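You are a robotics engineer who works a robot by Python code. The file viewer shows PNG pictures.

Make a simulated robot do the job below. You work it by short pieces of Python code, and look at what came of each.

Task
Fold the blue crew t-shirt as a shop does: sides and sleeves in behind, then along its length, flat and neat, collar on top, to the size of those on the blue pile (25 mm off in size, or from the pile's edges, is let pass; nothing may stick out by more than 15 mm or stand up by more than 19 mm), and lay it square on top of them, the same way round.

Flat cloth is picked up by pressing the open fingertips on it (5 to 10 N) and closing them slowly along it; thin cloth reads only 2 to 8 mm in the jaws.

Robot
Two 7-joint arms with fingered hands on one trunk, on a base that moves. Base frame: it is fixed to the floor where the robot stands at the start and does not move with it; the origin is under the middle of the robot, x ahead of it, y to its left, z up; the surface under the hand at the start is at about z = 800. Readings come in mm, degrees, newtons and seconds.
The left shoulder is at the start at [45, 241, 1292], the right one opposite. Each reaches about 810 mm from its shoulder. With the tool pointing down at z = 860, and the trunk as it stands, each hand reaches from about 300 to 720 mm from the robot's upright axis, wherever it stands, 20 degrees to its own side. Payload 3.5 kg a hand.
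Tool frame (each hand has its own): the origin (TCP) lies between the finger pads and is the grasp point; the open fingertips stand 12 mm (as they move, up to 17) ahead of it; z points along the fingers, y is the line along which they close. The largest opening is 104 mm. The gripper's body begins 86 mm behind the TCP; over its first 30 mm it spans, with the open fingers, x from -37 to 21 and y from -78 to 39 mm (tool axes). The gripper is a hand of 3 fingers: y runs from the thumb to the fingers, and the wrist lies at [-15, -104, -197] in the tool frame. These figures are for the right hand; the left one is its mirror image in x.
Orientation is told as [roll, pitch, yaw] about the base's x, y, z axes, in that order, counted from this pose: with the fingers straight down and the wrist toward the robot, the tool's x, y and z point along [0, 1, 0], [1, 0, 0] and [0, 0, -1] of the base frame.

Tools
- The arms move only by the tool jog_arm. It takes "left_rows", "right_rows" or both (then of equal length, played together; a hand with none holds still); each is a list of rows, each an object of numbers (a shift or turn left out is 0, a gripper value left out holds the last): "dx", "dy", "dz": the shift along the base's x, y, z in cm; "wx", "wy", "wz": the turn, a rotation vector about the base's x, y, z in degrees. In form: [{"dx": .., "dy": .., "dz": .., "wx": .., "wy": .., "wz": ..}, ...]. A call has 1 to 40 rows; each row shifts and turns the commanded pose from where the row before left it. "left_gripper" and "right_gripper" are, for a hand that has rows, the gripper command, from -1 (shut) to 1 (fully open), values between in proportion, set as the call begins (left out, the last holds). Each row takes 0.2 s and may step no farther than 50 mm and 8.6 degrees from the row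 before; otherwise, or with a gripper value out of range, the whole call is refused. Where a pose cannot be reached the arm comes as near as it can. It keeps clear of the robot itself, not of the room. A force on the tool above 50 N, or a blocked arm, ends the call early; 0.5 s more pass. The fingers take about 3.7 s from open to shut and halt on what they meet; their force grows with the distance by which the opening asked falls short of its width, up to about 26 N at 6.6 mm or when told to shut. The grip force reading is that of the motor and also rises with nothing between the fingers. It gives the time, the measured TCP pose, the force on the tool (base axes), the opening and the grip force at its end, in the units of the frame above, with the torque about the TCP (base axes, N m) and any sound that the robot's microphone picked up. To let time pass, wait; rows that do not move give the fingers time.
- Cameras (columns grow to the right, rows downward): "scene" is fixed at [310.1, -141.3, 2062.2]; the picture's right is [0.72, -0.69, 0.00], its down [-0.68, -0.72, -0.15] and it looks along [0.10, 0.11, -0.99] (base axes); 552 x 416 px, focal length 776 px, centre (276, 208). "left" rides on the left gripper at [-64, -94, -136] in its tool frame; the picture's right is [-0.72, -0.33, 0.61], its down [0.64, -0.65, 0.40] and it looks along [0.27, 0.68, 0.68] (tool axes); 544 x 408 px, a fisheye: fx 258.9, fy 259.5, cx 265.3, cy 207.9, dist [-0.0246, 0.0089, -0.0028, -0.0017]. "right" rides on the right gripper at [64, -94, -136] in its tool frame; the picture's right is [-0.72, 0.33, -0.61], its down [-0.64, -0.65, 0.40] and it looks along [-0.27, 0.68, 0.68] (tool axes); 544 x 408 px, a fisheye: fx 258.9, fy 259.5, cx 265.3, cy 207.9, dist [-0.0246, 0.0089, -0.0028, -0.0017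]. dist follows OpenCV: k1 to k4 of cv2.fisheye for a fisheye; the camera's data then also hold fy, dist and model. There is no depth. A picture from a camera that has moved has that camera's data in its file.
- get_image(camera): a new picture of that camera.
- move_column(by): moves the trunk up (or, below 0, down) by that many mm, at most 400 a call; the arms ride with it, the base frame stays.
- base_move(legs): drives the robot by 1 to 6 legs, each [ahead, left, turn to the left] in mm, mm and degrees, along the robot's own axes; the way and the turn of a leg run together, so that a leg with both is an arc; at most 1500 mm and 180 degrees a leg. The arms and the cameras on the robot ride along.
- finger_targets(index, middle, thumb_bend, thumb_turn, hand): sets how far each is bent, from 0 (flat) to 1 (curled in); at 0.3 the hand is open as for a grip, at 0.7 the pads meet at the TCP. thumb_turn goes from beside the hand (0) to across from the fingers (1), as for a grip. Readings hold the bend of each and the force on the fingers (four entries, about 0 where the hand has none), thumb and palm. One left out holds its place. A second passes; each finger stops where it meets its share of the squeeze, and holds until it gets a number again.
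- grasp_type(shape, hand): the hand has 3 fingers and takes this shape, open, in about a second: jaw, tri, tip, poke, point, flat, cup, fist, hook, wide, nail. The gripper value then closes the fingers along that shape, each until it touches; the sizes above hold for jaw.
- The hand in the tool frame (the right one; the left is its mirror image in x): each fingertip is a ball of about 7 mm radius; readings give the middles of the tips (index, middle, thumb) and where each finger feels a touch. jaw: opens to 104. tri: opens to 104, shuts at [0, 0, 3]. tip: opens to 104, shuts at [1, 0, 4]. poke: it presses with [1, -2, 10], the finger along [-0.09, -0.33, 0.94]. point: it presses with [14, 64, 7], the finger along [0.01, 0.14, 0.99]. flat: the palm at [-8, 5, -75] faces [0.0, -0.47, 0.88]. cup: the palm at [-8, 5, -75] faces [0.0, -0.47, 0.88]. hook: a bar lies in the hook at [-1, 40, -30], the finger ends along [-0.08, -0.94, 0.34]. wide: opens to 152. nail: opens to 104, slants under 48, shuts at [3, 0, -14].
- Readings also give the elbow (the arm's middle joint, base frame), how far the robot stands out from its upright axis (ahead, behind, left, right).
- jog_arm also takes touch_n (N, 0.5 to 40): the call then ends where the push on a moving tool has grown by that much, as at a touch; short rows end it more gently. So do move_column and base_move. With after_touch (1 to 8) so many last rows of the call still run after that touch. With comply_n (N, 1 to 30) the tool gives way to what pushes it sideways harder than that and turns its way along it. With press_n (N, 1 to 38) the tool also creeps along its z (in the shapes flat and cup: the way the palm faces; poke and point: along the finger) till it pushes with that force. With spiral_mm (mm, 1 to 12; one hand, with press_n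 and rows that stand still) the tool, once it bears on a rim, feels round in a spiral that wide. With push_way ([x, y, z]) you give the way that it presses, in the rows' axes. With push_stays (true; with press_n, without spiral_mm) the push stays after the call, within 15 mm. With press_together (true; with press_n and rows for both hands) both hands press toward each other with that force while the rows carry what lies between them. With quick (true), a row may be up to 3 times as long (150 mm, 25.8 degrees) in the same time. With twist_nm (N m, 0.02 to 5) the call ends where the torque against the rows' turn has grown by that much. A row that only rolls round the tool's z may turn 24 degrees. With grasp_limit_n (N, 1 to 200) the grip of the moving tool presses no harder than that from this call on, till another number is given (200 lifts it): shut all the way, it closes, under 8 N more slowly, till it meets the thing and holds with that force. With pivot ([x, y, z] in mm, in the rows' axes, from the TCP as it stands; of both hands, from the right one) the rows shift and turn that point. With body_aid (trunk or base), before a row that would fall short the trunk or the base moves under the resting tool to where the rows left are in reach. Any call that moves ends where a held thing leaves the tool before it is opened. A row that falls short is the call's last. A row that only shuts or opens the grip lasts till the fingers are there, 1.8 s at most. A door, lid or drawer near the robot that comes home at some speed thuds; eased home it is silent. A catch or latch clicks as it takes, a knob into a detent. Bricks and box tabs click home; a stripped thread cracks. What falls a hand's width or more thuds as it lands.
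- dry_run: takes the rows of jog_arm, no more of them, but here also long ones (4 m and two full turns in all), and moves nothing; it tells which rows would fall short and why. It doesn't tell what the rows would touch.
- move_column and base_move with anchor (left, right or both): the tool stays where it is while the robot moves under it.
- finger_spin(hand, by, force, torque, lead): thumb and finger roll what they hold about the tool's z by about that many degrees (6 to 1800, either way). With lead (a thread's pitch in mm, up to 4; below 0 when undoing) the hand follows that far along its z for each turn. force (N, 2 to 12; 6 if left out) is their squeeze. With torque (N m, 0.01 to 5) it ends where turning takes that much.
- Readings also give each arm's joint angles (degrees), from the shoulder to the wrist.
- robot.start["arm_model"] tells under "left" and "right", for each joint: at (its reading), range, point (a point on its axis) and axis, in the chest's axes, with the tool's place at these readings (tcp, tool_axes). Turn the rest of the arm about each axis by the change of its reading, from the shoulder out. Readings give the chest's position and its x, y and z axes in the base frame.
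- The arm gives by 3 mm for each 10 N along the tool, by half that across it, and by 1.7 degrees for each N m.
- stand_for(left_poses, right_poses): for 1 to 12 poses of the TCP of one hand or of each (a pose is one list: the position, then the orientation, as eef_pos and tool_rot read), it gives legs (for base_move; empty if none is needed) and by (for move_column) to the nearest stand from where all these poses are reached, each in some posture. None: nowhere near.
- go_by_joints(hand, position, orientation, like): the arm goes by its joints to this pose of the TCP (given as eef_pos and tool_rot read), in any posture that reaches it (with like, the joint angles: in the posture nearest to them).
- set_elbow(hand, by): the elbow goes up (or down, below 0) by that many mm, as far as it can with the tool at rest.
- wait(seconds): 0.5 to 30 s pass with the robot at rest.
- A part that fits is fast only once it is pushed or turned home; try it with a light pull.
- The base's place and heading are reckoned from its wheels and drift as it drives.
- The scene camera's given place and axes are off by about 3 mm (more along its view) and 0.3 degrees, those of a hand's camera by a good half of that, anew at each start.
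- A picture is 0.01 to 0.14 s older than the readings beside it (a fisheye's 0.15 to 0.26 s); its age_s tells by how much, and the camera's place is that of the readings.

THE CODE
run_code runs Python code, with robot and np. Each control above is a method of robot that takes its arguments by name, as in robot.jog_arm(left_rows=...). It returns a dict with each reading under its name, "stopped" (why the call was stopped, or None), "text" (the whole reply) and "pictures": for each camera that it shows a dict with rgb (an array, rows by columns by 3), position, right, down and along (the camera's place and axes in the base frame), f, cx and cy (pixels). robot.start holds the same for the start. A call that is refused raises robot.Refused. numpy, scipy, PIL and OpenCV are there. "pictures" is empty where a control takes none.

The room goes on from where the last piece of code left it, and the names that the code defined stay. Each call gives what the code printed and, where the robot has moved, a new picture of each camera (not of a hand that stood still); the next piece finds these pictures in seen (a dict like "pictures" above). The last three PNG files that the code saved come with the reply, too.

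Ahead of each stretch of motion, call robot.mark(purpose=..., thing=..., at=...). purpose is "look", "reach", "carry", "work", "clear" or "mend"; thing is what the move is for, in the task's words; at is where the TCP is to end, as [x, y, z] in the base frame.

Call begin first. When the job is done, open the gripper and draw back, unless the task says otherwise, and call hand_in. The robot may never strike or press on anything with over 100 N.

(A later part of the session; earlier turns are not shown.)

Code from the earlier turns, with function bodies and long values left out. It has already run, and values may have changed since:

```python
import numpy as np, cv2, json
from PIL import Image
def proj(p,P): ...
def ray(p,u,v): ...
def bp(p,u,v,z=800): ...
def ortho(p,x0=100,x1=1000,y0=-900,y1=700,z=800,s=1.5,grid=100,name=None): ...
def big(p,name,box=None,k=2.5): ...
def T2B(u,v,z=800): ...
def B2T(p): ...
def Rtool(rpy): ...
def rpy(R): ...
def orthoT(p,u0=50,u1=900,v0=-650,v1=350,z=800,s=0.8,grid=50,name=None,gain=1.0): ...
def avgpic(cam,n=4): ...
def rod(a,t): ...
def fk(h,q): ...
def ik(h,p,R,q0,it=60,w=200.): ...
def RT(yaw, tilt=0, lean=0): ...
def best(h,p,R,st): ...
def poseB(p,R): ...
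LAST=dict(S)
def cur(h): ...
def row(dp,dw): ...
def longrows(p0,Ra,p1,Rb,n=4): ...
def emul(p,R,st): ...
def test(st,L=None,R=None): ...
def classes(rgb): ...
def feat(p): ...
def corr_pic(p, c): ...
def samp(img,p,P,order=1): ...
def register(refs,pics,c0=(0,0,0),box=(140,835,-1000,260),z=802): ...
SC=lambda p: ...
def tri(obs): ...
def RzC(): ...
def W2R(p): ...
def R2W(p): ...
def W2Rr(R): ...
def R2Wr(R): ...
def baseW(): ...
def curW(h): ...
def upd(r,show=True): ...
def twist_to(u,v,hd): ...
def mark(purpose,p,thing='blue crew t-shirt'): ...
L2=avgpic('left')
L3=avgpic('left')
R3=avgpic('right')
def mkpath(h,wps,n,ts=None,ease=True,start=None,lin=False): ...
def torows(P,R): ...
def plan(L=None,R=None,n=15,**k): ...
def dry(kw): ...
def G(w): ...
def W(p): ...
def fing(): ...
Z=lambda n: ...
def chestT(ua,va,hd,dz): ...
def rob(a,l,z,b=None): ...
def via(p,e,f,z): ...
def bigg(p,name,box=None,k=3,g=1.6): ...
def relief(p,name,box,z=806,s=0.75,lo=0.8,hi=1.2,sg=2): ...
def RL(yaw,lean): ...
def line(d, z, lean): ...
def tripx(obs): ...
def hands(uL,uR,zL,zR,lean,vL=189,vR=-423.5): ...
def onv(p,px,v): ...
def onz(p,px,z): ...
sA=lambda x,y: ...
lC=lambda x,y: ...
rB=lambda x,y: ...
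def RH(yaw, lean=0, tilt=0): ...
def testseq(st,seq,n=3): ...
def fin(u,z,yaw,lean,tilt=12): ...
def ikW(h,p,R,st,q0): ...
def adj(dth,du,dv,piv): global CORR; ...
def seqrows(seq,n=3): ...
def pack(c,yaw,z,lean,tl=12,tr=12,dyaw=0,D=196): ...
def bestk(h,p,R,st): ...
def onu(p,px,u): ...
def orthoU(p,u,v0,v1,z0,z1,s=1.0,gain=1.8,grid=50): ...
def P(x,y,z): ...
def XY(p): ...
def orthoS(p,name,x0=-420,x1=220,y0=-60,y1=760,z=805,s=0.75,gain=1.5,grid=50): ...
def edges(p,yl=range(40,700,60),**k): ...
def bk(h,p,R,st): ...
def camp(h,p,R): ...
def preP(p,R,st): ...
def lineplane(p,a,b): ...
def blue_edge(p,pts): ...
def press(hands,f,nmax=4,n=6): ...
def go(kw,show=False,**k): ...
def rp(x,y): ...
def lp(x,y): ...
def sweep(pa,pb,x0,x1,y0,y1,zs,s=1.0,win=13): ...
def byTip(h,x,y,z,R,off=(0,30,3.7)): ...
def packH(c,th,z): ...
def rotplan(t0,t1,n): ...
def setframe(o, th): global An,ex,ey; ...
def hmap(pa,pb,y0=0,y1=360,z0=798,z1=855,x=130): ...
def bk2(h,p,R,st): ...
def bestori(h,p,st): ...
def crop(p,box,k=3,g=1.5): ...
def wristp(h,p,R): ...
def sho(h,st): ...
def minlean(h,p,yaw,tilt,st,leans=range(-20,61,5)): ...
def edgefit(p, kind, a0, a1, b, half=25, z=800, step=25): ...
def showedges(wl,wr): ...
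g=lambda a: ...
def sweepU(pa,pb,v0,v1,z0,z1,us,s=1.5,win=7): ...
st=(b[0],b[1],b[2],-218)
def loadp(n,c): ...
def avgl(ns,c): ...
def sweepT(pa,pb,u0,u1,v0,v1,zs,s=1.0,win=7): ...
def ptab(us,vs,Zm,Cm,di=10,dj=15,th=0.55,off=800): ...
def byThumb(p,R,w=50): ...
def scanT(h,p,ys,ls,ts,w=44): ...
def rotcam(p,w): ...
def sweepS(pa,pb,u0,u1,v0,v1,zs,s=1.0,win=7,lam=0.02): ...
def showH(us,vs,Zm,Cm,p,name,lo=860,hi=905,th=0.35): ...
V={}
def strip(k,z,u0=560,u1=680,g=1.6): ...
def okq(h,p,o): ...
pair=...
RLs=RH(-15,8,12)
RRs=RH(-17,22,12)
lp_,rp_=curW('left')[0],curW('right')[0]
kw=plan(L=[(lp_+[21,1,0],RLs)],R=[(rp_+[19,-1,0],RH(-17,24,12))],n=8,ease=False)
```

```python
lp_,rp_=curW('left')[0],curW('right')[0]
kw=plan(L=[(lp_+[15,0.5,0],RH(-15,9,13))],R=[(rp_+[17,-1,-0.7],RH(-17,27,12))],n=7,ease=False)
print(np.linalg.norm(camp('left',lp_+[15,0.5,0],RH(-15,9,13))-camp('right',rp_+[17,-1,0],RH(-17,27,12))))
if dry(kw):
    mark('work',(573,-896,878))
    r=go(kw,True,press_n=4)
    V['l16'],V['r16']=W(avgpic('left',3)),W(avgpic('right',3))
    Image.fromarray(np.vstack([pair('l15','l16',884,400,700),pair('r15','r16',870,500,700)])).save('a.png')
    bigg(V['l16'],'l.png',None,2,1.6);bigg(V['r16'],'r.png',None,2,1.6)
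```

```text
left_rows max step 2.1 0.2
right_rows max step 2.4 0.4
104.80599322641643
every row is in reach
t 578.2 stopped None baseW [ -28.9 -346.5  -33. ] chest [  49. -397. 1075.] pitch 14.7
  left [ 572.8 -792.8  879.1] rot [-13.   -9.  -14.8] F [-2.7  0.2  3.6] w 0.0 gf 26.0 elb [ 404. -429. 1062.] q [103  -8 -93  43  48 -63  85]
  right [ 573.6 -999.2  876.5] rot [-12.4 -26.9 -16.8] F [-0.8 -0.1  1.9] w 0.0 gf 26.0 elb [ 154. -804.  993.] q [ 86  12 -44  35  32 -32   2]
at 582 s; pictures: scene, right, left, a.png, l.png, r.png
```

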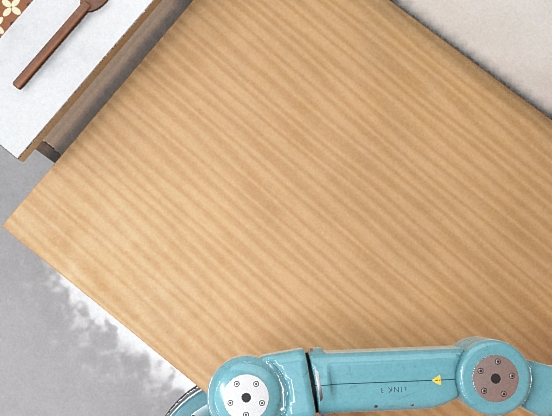

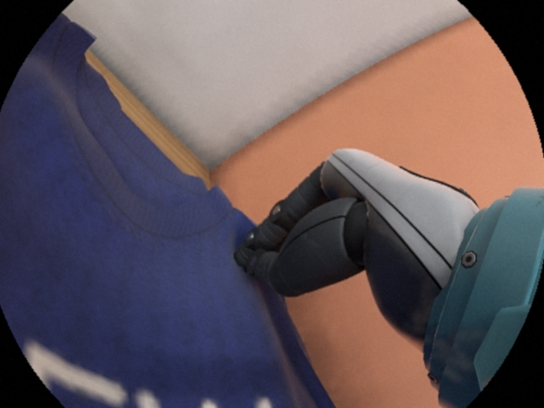

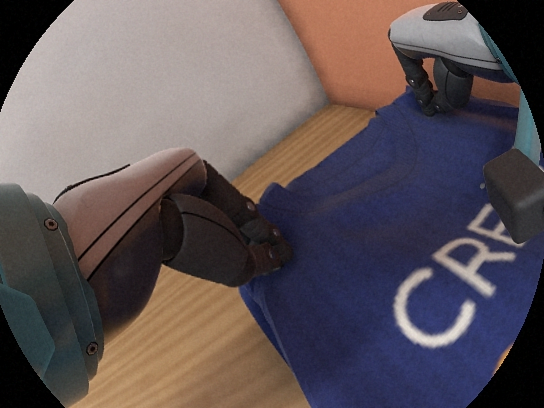

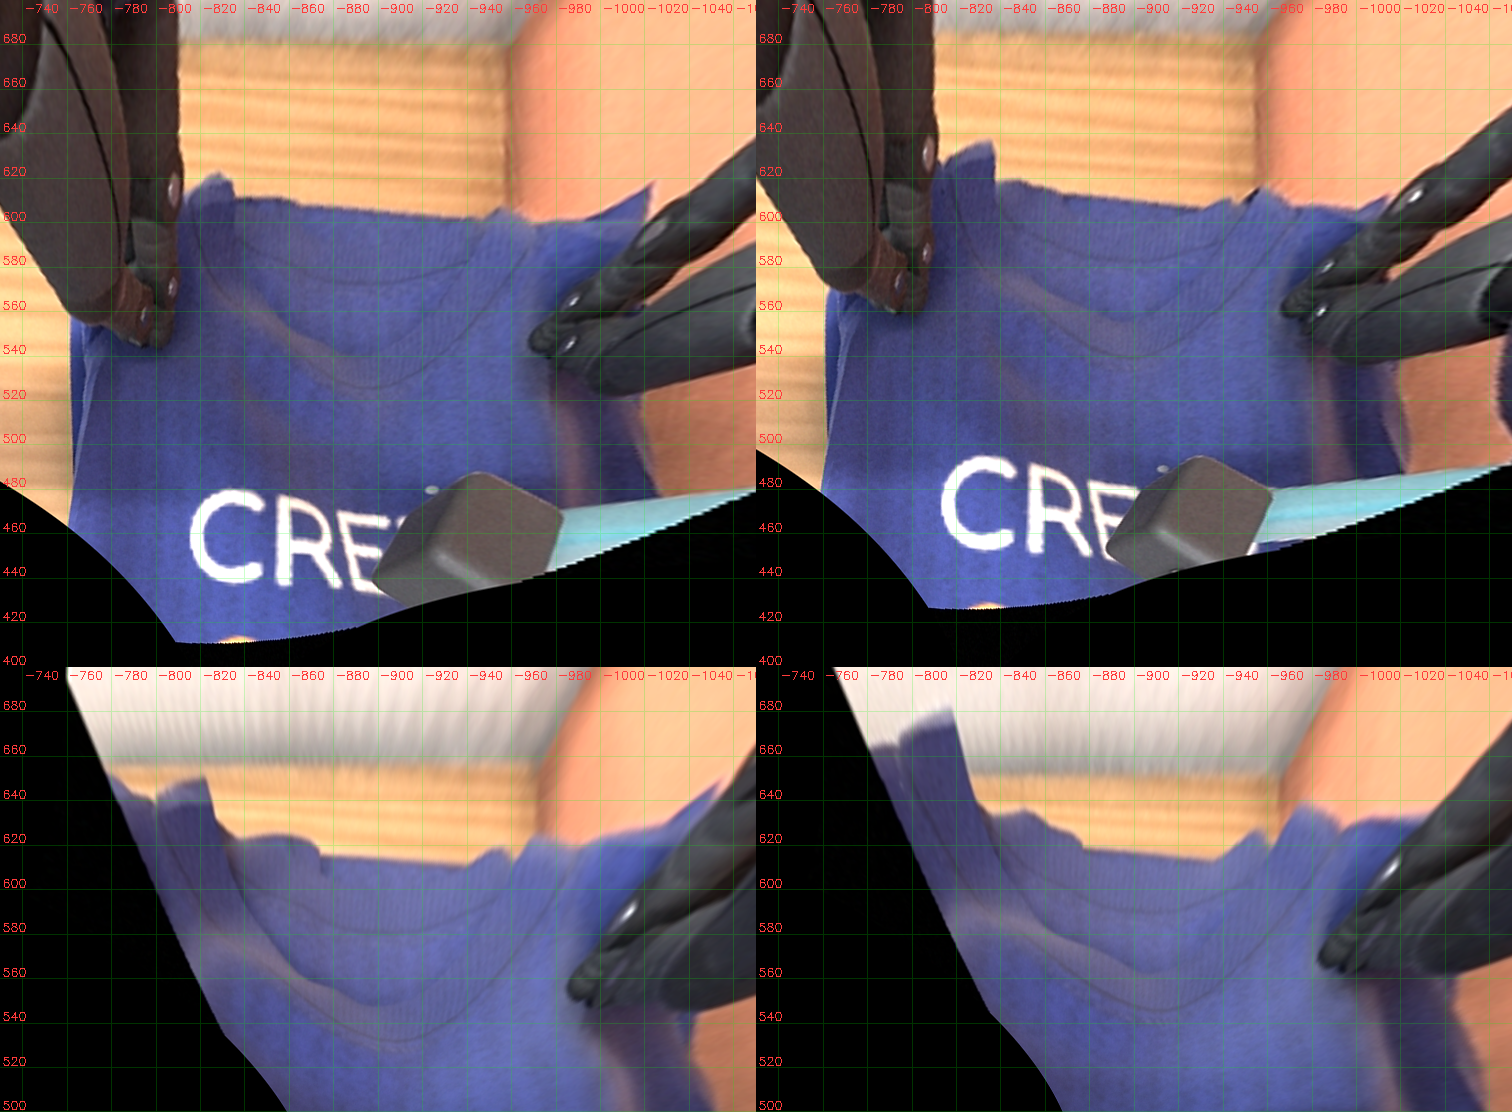

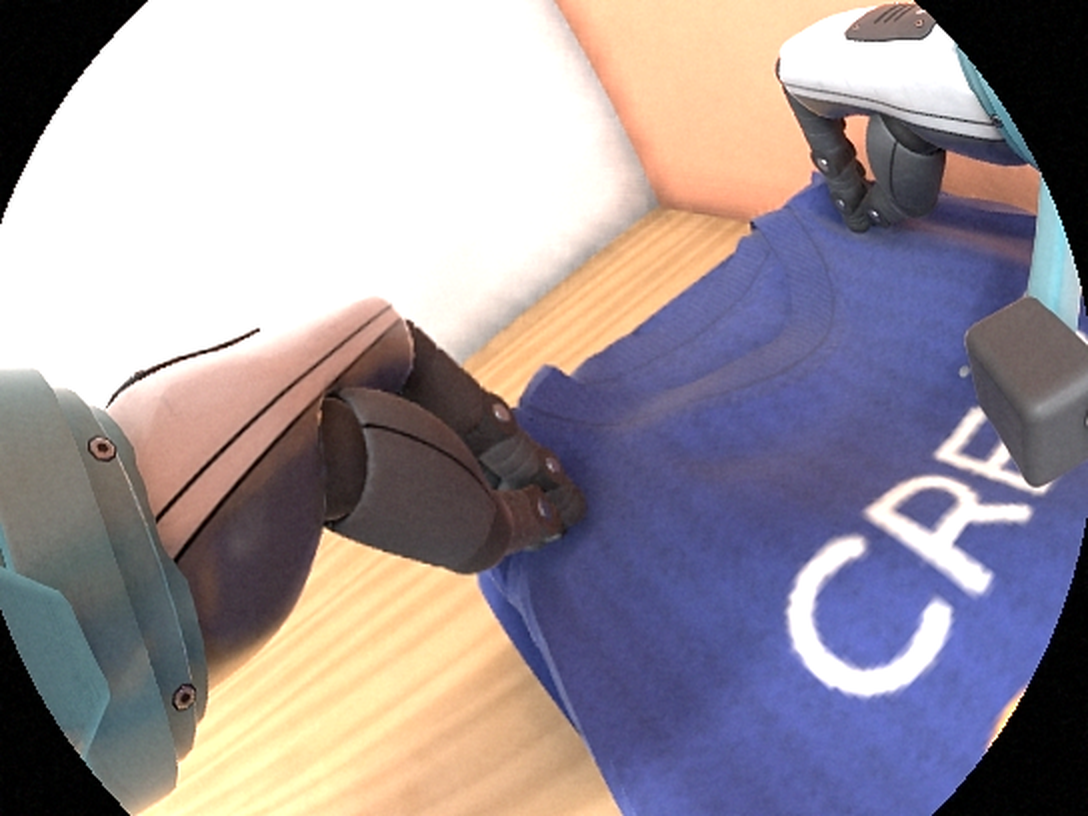

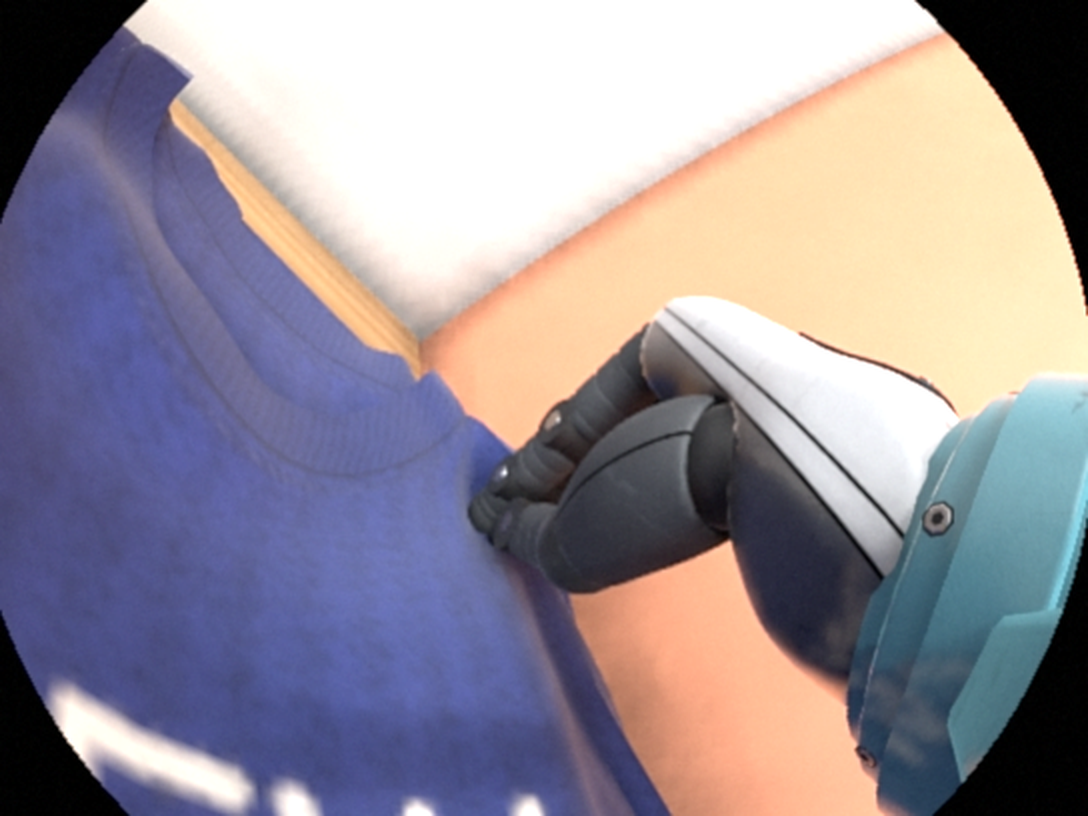

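```python
r=robot.get_image(camera='scene');upd(r,True)
lp_,rp_=curW('left')[0],curW('right')[0]
L=[(lp_+[-2,0,35],RH(-15,9,13)),((500,-775,1005),RH(-10,3,12)),((400,-765,1060),RH(-8,0,12))]
R=[(rp_+[-3,0,35],RH(-17,27,12)),((495,-1000,1005),RH(-12,12,13)),((400,-1000,1060),RH(-5,-3,12))]
kw=plan(L=L,R=R,n=15)
if dry(kw):
    mark('reach',(400,-882,1060))
    r=go(kw,True,left_gripper=G(50),right_gripper=G(50))
    V['l17'],V['r17']=W(avgpic('left',10)),W(avgpic('right',10));wl,wr=V['l17'],V['r17']
    Image.fromarray(np.hstack([orthoT(p,240,700,-1080,-710,880,0.5,20,None,1.5) for p in (wl,wr)])).save('a.png')
    bigg(wr,'r.png',(0,20,300,380),3,1.5)
    us,vs,Zm,Cm=sweepS(wl,rotcam(wr,(0,-0.6,0)),275,665,-1045,-750,np.arange(852,918,1.0));ptab(us,vs,Zm,Cm,15,15,0.35);showH(us,vs,Zm,Cm,wr,'h.png')
```

```text
t None stopped None baseW [ -28.9 -346.5  -33. ] chest [  49. -397. 1075.] pitch 14.7
  left [ 572.8 -792.8  879.1] rot [-13.   -9.  -14.8] F [-2.7  0.2  3.6] w 0.0 gf 26.0 elb [ 404. -429. 1062.] q [103  -8 -93  43  48 -63  85]
  right [ 573.6 -999.2  876.5] rot [-12.4 -26.9 -16.8] F [-0.8 -0.1  1.9] w 0.0 gf 26.0 elb [ 154. -804.  993.] q [ 86  12 -44  35  32 -32   2]
left_rows max step 22.0 1.4
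right_rows max step 21.8 3.0
every row is in reach
t 590.9 stopped None baseW [ -28.8 -346.5  -33. ] chest [  50. -398. 1074.] pitch 14.9
  left [ 402.5 -764.9 1058.4] rot [-11.9  -0.3  -8.6] F [ 1.1  0.4 -0.5] w 47.3 gf 0.2 elb [ 367. -428. 1188.] q [129 -12 -86  60  72 -95  99]
  right [  401.  -1000.5  1058.8] rot [-11.9   3.   -5.2] F [-0.1 -0.1  0.1] w 48.5 gf 0.0 elb [ 102. -861. 1105.] q [108  27 -42  49  55 -91 -20]
   v  755  770  785  800  815  830  845  860  875  890  905  920  935  950  965  980  995 1010 1025 1040
 660   97    .    .   72    .    .    .    .    .    .    .    .    .    .    .   97   99    .   85   78
 645    .    .   52   75    .    .    .    .    .    .    .    .   59    .    .    .    .    .   80   75
 630    .    .   52   55    .   87   86    .   73    .    .    .    .    .    .    .   95    .   52   74
 615   54    .   52   52   93   85   87    .    .    .    .   91    .   78   85    .    .   52   52   75
 600   58    .   52   94   90   83   76   78   73   72   72   70    .   81   85   84   83   91   52   76
 585   61    .   86   88   87   84   78   77   73   72   71   71   73   82   84   83   83   91   52   77
 570   63   98   52   85   86   55   53  105   76   74   70   71   74   83   81   80   83   89   83   76
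 555   64   92   52   85   59   56   88   86  103  103  105   71   75   76   80   80   82   87   83   52
 540   65   92   85   85   60   92   89   86   81   75   72   73   75   78   82  114   82   86   52   52
 525   67   91   85   85   91   93   90   85   80   75   74   74   77   81   86  113   53   85   52   52
 510   70   52   85   84   90   94   90   84   80   77   75   76   81   85   90  114   86   87   52   53
 495   75   84   84   83   90   95   91   85   81   79   77   80   84   87   92  116   88   89   86  115
 480   80   84   83   82   90   94   93   88   83   80   80   82   85   89   93   93   90   90   87  116
 465   82   86   83   81   88   93   96   91   85   82   82   83   85   91   94   94   92   58   88   84
 450   82   87   84   80   86   93   97   94   88   85   84   84   86   91   95   95   94   56   90   84
 435   84   89   84   81   83   92   98   96   92   90   87   86   87   92   96   95   96   93    .    .
 420   84   90   85   81   83   90   96   98   97   94   89   88   89   94   96   95   96   92    .    .
 405   86   90   85   83   83   85   90   97   97   98   93   90   92   96   96   95   97   62   85   80
 390   88   90   86   84   83   84   87   90   95   98  100  100   98   97   95   95   97  100   53   78
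 375    .    .   86   86   85   85   84   84   85   86  100  101   99   98   96   95   95   94   84   79
 360    .    .    .    .   88   87   84   83   83   84   88  100  101  101   99   96   96   93   87   84
 345    .    .    .    .   52   88   86   83   82   81   83   52   99  101  101   99   98   60   90   84
 330    .    .    .    .    .   52   87   85   83   82   81   82   92   98  100  100  100   61   53   86
 315    .    .    .    .    .    .   85   84   84   81   80   80    .   52   98   99  100   58   52   81
 300    .    .    .    .    .    .    .    .   52    .    .    .    .   52   52   54    .   56   75   81
 285    .    .    .    .    .    .    .    .   53    .   54   52    .    .    .    .   94    .   74   80
at 591 s; pictures: scene, right, left, a.png, r.png, h.png
```

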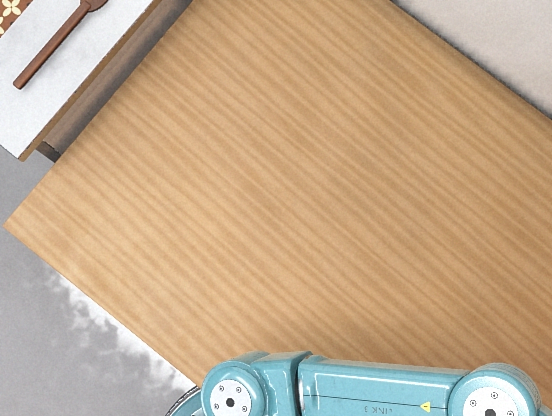

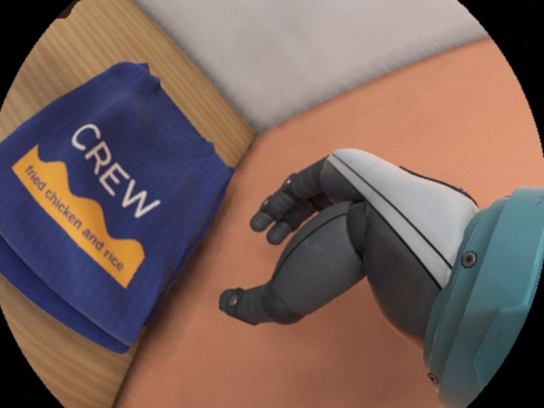

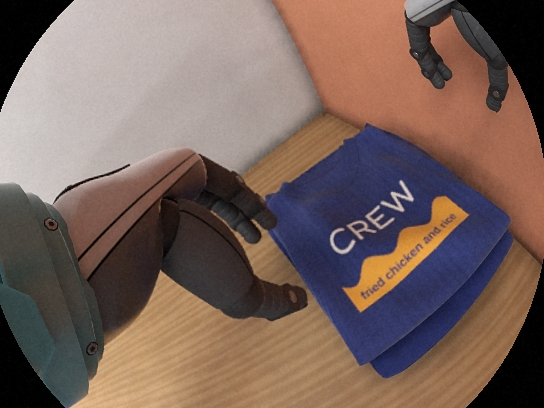

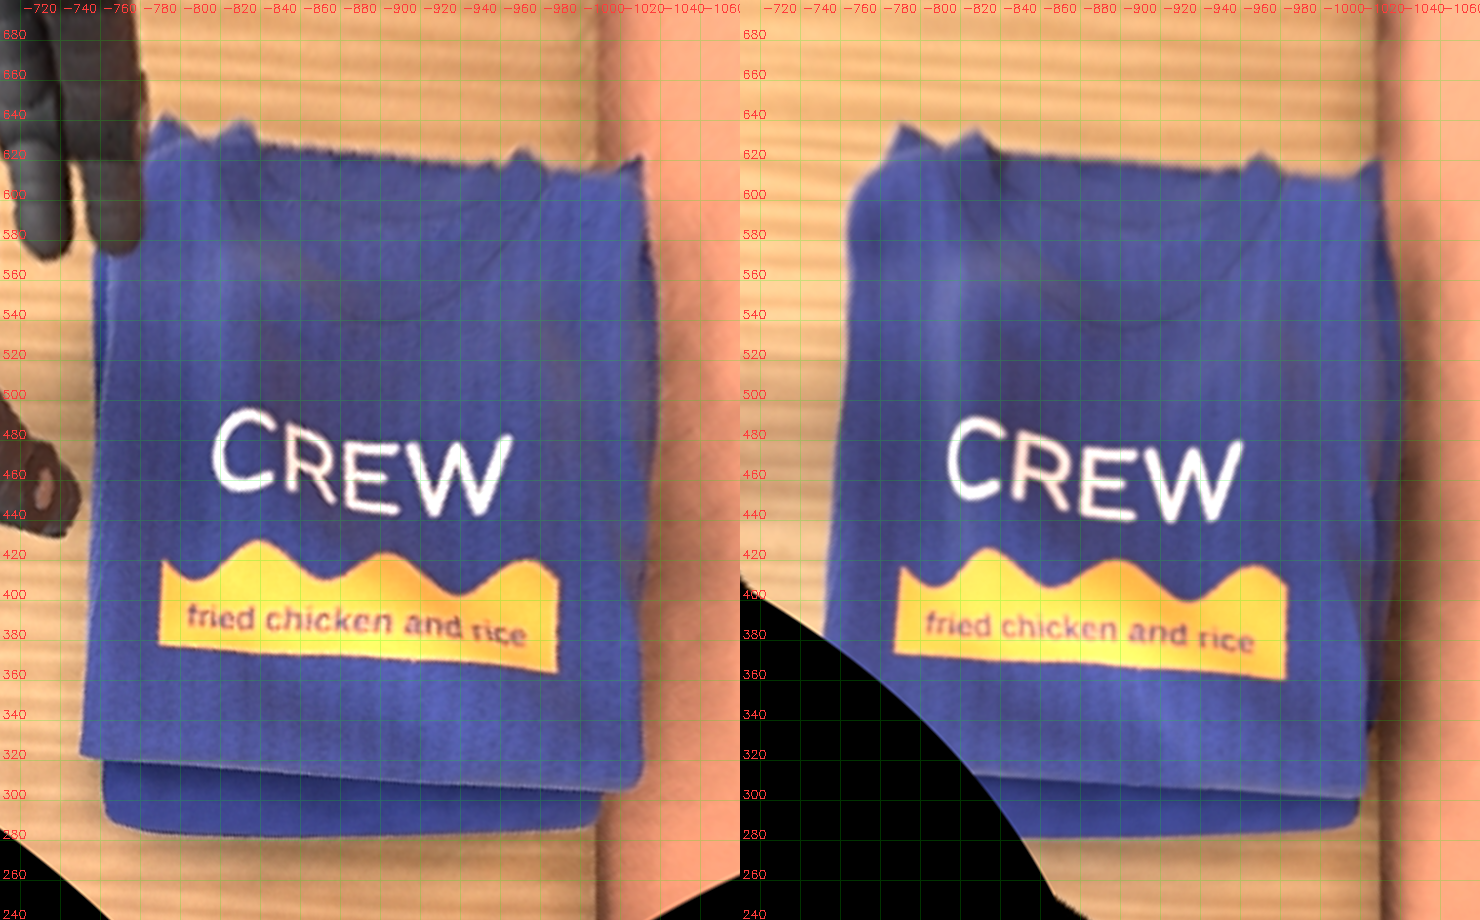

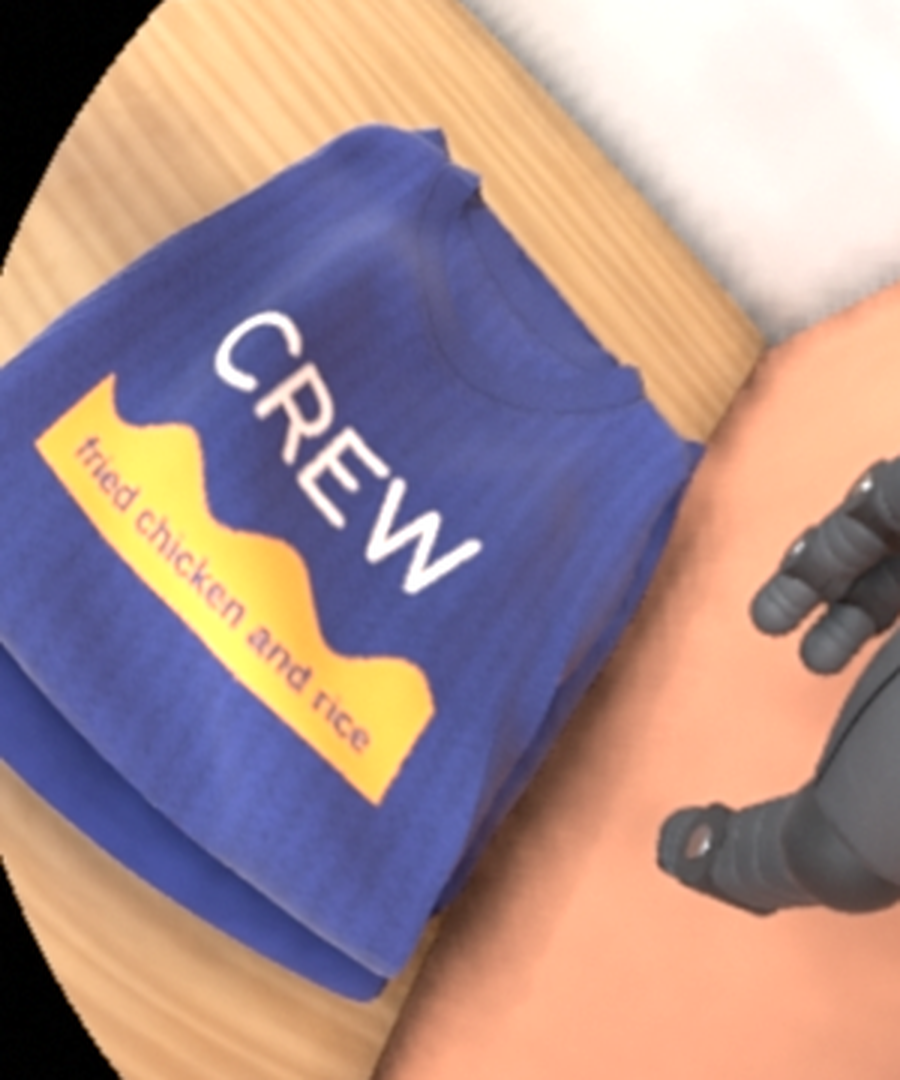

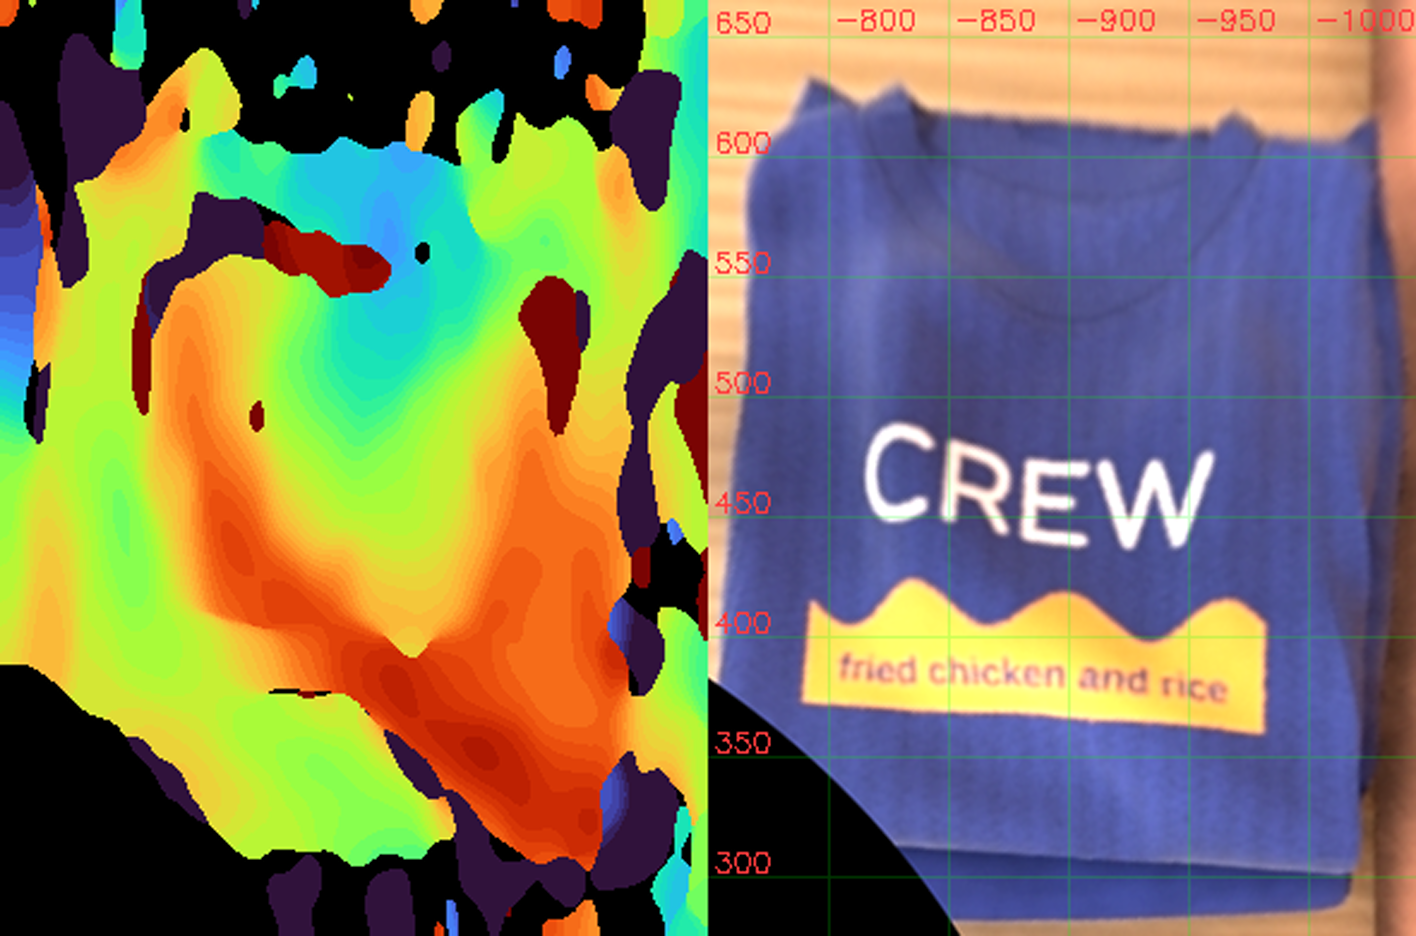

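```python
def qnow(h): return np.array(LAST[h+'_joint angles'],float)
def ikc(h,p,R,q0=None):
    q,e=ikW(h,p,R,st,qnow(h) if q0 is None else q0)
    c,Rc=chestT(*st);pts=fk(h,q)[2];return q,e,c+Rc@pts[3]
for y in (-10,-20,-30,-40):
    for ln in (30,40,50):
        out=[]
        for t in (0,10,20,30):
            R_=RH(y,ln,t)
            if all(bk2('left',p,R_,st)[1]<0.5 for p in ((330,-785,876),(278,-795,876))): out.append((t,int(wristp('left',(280,-795,876),R_)[2]),int(camp('left',(280,-795,876),R_)[2])))
        print('L',y,ln,out)
for y in (-10,-20,-30):
    for ln in (30,40):
        R_=RH(y,ln,5);q,e,el=ikc('right',(275,-1000,876),R_)
        print('R',y,ln,q.round(),round(e,1),'elbow',el.round(),'wrist',wristp('right',(275,-1000,876),R_).round(),'cam',camp('right',(275,-1000,876),R_).round())
```

```text
L -10 30 []
L -10 40 []
L -10 50 []
L -20 30 [(30, 965, 958)]
L -20 40 [(30, 934, 930)]
L -20 50 [(30, 901, 900)]
L -30 30 [(10, 989, 954), (20, 979, 958), (30, 965, 958)]
L -30 40 [(20, 947, 930), (30, 934, 930)]
L -30 50 [(10, 919, 897), (20, 912, 900), (30, 901, 900)]
L -40 30 [(10, 989, 954), (20, 979, 958), (30, 965, 958)]
L -40 40 [(0, 960, 919), (10, 955, 926), (20, 947, 930), (30, 934, 930)]
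L -40 50 [(0, 922, 891), (10, 919, 897), (20, 912, 900), (30, 901, 900)]
R -10 30 [ 28.  68. -11. 105.  70. -32.  -5.] 0.1 elbow [-172. -870.  961.] wrist [  89. -965.  995.] cam [ 144. -900.  942.]
R -10 40 [ 18.  69.  -8. 106.  73. -15.  -9.] 0.2 elbow [-190. -861.  959.] wrist [  72. -962.  960.] cam [ 135. -899.  915.]
R -20 30 [ 27.  68. -13. 112.  44. -36.  24.] 0.0 elbow [-172. -869.  959.] wrist [  98. -933.  995.] cam [ 163. -879.  942.]
R -20 40 [ 16.  62.  -4. 112.  33. -25.  27.] 0.0 elbow [-186. -849.  930.] wrist [  82. -927.  960.] cam [ 155. -876.  915.]
R -30 30 [ 31.  66. -18. 116.  26. -46.  43.] 0.0 elbow [-163. -870.  954.] wrist [ 113. -904.  995.] cam [ 186. -861.  942.]
R -30 40 [ 18.  61.  -9. 118.  11. -38.  48.] 0.0 elbow [-177. -848.  921.] wrist [  97. -895.  960.] cam [ 178. -857.  915.]
at 591 s; pictures: none, as the robot has not moved
```

```python
RLp=RH(-28,42,22);RRp=RH(-14,42,6)
gL=byThumb((306,-778,863),RLp,44);gR=byThumb((291,-988,863),RRp,44)
print(gL[0].round(1),gR[0].round(1),'cams',camp('left',*gL).round(),camp('right',*gR).round(),'wrists',wristp('left',*gL).round(),wristp('right',*gR).round())
for h,g_,R_ in (('left',gL,RLp),('right',gR,RRp)):
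    s_=1 if h=='left' else -1
    print(h,'index',(g_[0]+R_@[-6*s_,29,4]).round(),'middle',(g_[0]+R_@[11*s_,29,4]).round(),[(round(bk2(h,g_[0]+d,R_,st)[1],1)) for d in ([0,0,0],[-40,-9,0],[-40,-9,60])])
L=[((335,-778,975),RH(-20,22,18)),(gL[0]+[-8,0,25],RLp),gL];R=[((325,-995,975),RH(-10,22,9)),(gR[0]+[-8,0,25],RRp),gR]
for i in range(3): print(np.linalg.norm(camp('left',*L[i])-camp('right',*R[i])).round())
kw=plan(L=L[:2],R=R[:2],n=14)
ok=dry(seqrows([(L[i],R[i]) for i in range(3)]+[((gL[0]+[-40,-9,0],RLp),(gR[0]+[-25,-9,0],RRp))]))
```

```text
[ 323.9 -786.3  884.5] [ 310.  -992.4  884.6] cams [ 170. -714.  933.] [ 178. -879.  917.] wrists [ 192. -617.  946.] [ 108. -936.  962.]
left index [ 340. -803.  903.] middle [ 352. -791.  898.] [np.float64(0.1), np.float64(0.1), np.float64(0.1)]
right index [ 335. -993.  901.] middle [  330. -1009.   902.] [np.float64(0.2), np.float64(0.3), np.float64(0.3)]
144.0
166.0
166.0
left_rows max step 15.2 4.8
right_rows max step 15.7 4.4
every row is in reach
at 591 s; pictures: scene
```

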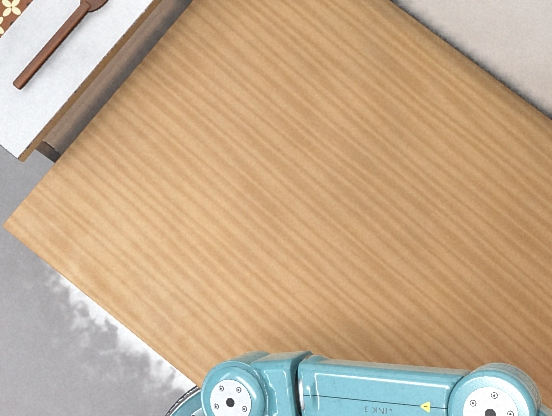

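```python
mark('reach',(310,-890,910))
r=go(kw,True,left_gripper=G(44),right_gripper=G(44));fing()
V['l18'],V['r18']=W(avgpic('left',4)),W(avgpic('right',4))
bigg(V['l18'],'l.png',None,2,1.7);bigg(V['r18'],'r.png',None,2,1.7)
a=orthoU(V['l18'],315,-1070,-700,790,940,0.3,2.0,10);b=orthoU(V['r18'],305,-1070,-700,790,940,0.3,2.0,10)
Image.fromarray(np.vstack([a,b])).save('a.png')
```

```text
t 595.0 stopped None baseW [ -28.9 -346.5  -33. ] chest [  51. -397. 1076.] pitch 14.8
  left [ 315.9 -785.9  909.8] rot [-22.3 -41.8 -27.5] F [ 2.1  0.2 -0.6] w 44.4 gf 0.0 elb [ 388. -439. 1035.] q [  99  -12 -104   98    3  -98  120]
  right [ 301.9 -993.   911.8] rot [ -6.9 -42.  -13.3] F [ 1.3 -0.2  0.5] w 43.2 gf 0.1 elb [-159. -854.  918.] q [ 24  58  -3 111  49 -29   8]
  left tips [[-5.5, 29.0, 3.3], [10.8, 30.3, 3.3], [0.3, -28.9, 2.8]] ff [0.1, 0.1, 0.0, 0.0, 0.1, 0.1] {'left_touch': [None, None, [-4.1, -42.6, 12.0]]}
  right tips [[5.9, 28.8, 4.6], [-11.6, 29.0, 4.7], [0.1, -30.3, 2.9]] ff [0.0, 0.1, 0.1, 0.0, 0.0, 0.0] {}
at 595 s; hardest press of base, trunk or arm so far: 44 N; pictures: scene, right, left, l.png, r.png, a.png
```

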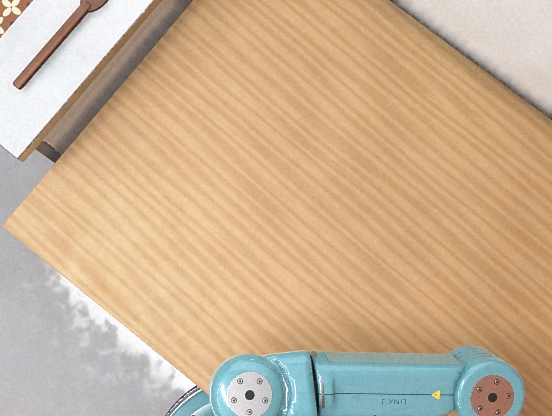

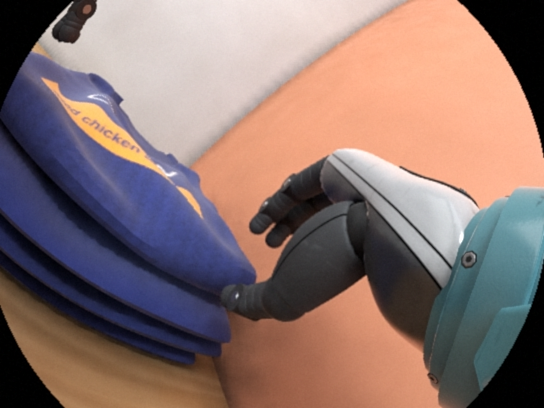

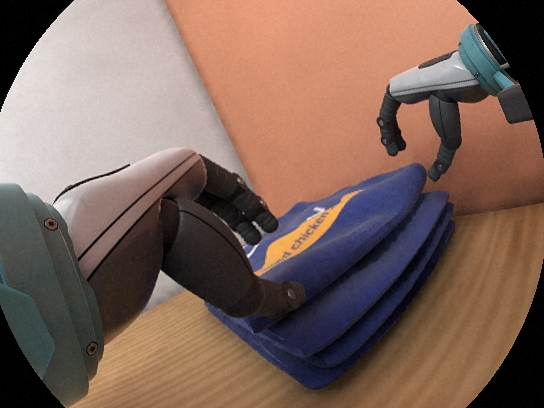

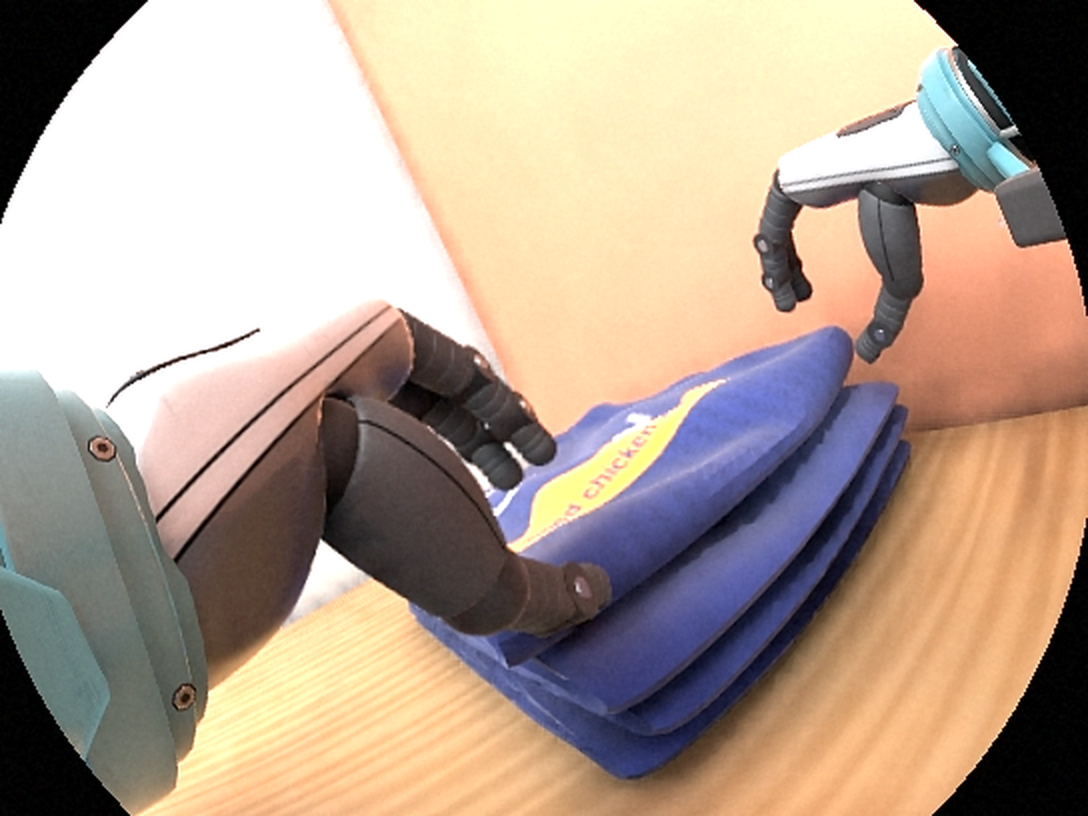

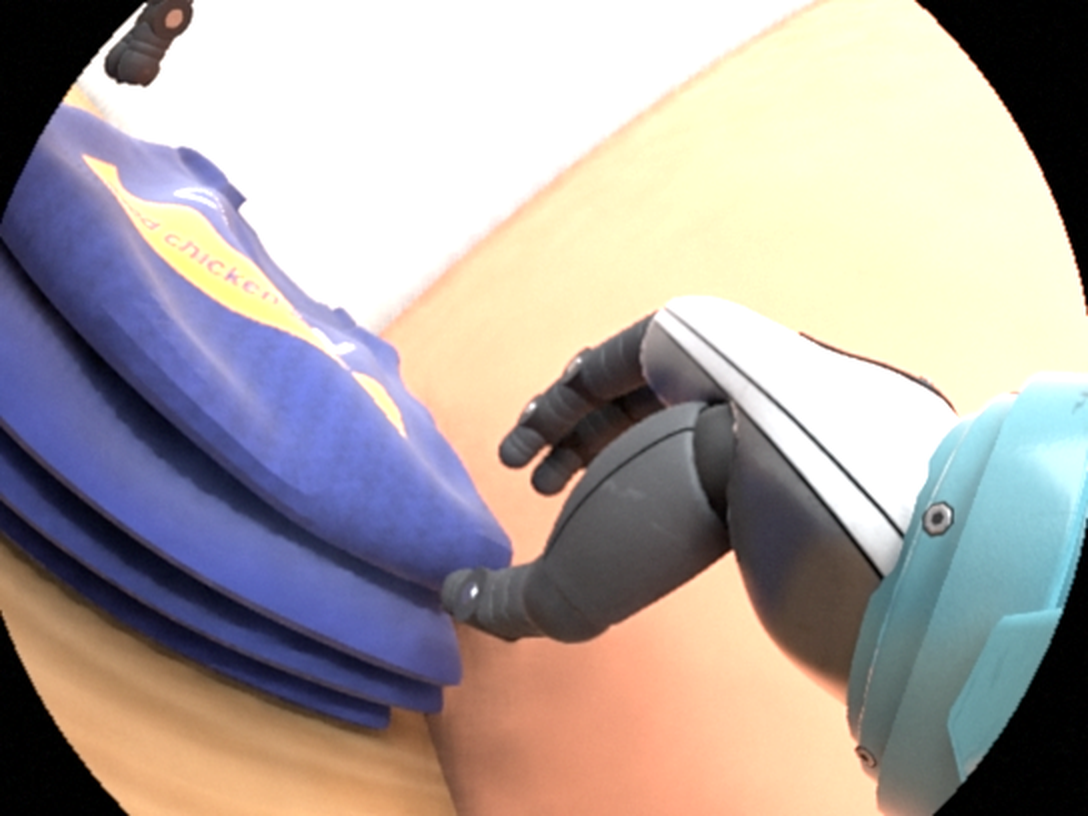

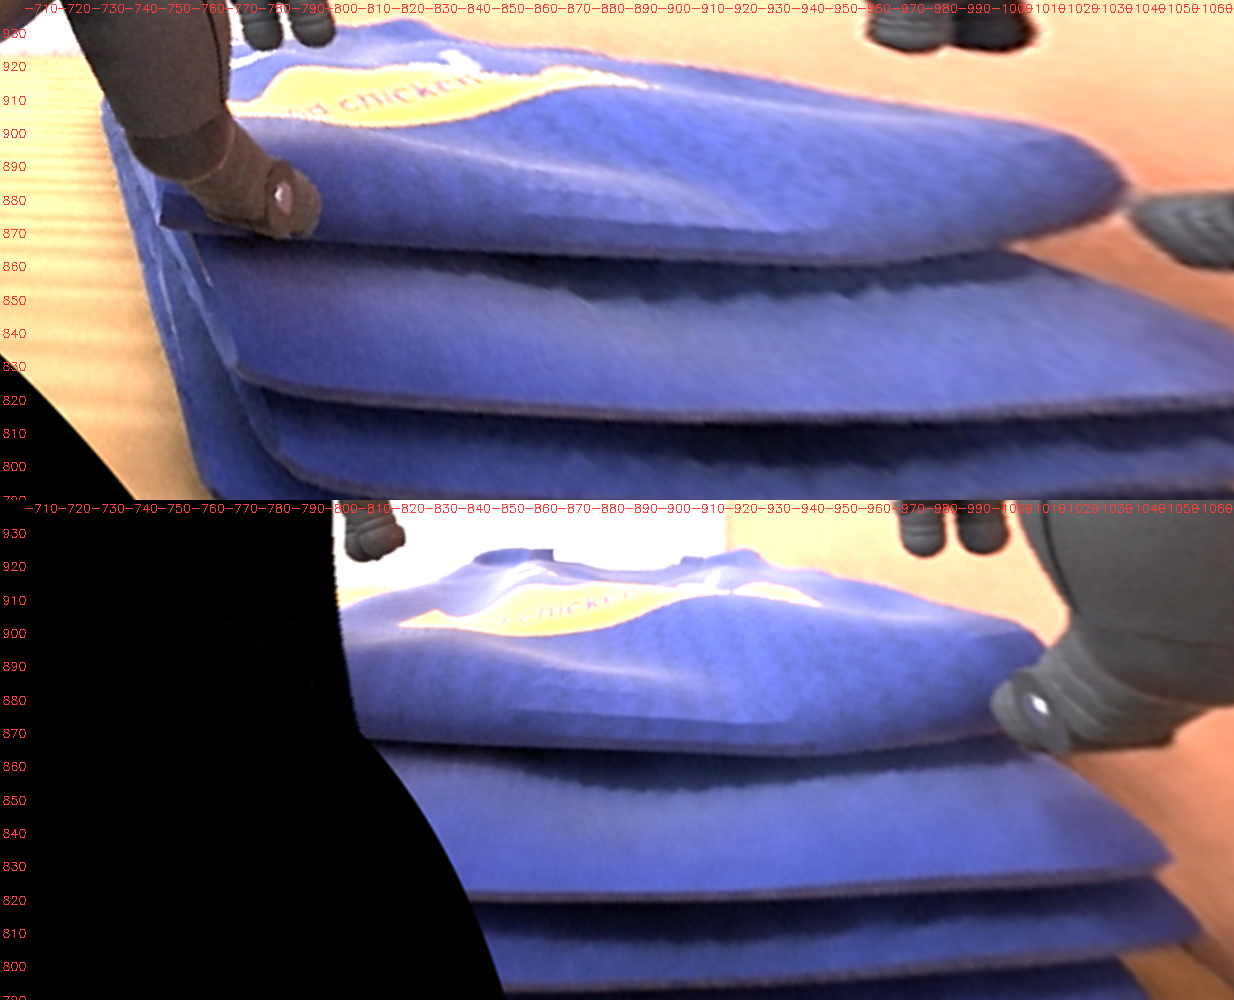

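```python
print(r['text'][-500:])
mark('mend',curW('right')[0],'right elbow, off the counter')
r=robot.set_elbow(hand='right',by=110);upd(r,True);print(r['text'][-420:])
```

```text
about the tool's z of: [200.0, -40.0]
right joints allow a turn about the tool's z of: [130.0, -10.0]
the right forearm leant on something, up to 44 N
trunk travel left (down, up): [-169.0, 585.0]
robot x, y, heading: [15.0, -341.2, -24.7]
stands out: [670.0, 240.0, 300.0, 570.0]
chest position: [101.1, -379.3, 1076.0]
chest axes: [[0.8775, -0.4061, -0.255], [0.4196, 0.9077, -0.0013], [0.2321, -0.1058, 0.9669]]
hardest press of base, trunk or arm so far: 44 N
stops so far: 4, the hardest at 78 N
t 596.6 stopped None baseW [ -28.8 -346.5  -33. ] chest [  50. -398. 1074.] pitch 14.9
  left [ 314.8 -786.8  910.5] rot [-22.2 -41.9 -27.5] F [ 1.8  0.  -0.3] w 44.4 gf 0.1 elb [ 389. -440. 1034.] q [  99  -12 -104   99    3  -98  120]
  right [ 301.8 -992.3  910. ] rot [ -6.2 -42.4 -13.8] F [ 1.1  0.  -0.1] w 43.2 gf 0.0 elb [-175. -888. 1020.] q [ 50  80 -45 112   7 -15  69]
 [-51.0, -898.0, 1020.0]
the right forearm leant on something, up to 33 N
trunk travel left (down, up): [-169.0, 585.0]
robot x, y, heading: [15.1, -341.2, -24.7]
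stands out: [670.0, 240.0, 300.0, 600.0]
chest position: [100.8, -380.7, 1074.3]
chest axes: [[0.8773, -0.4056, -0.2565], [0.4196, 0.9077, 0.0], [0.2328, -0.1077, 0.9665]]
hardest press of base, trunk or arm so far: 44 N
stops so far: 4, the hardest at 78 N
at 597 s; hardest press of base, trunk or arm so far: 44 N; pictures: scene
```

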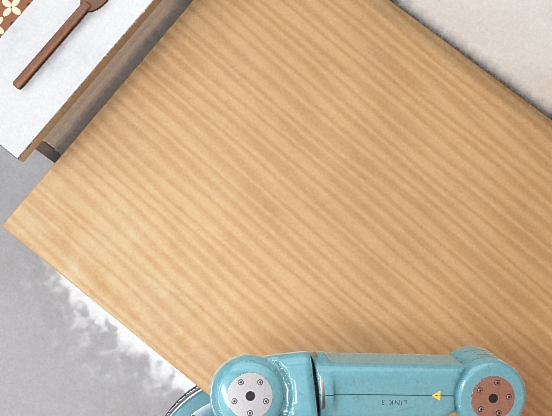

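```python
r=robot.wait(seconds=0.5);upd(r,False);print([l for l in r['text'].split('\n') if 'leant' in l or 'press' in l or 'sound' in l])
print(L3['position'],R3['position'])
Image.fromarray(np.hstack([orthoT(L3,-800,200,-1150,-450,825,1.2,50,None,1.2),orthoT(L2,-800,200,-1150,-450,825,1.2,50,None,1.2)])).save('a.png')
```

```text
['hardest press of base, trunk or arm so far: 44 N']
[  42.2 -322.9 1338. ] [ -93.4 -264.9 1128.8]
at 597 s; hardest press of base, trunk or arm so far: 44 N; pictures: scene, a.png
```

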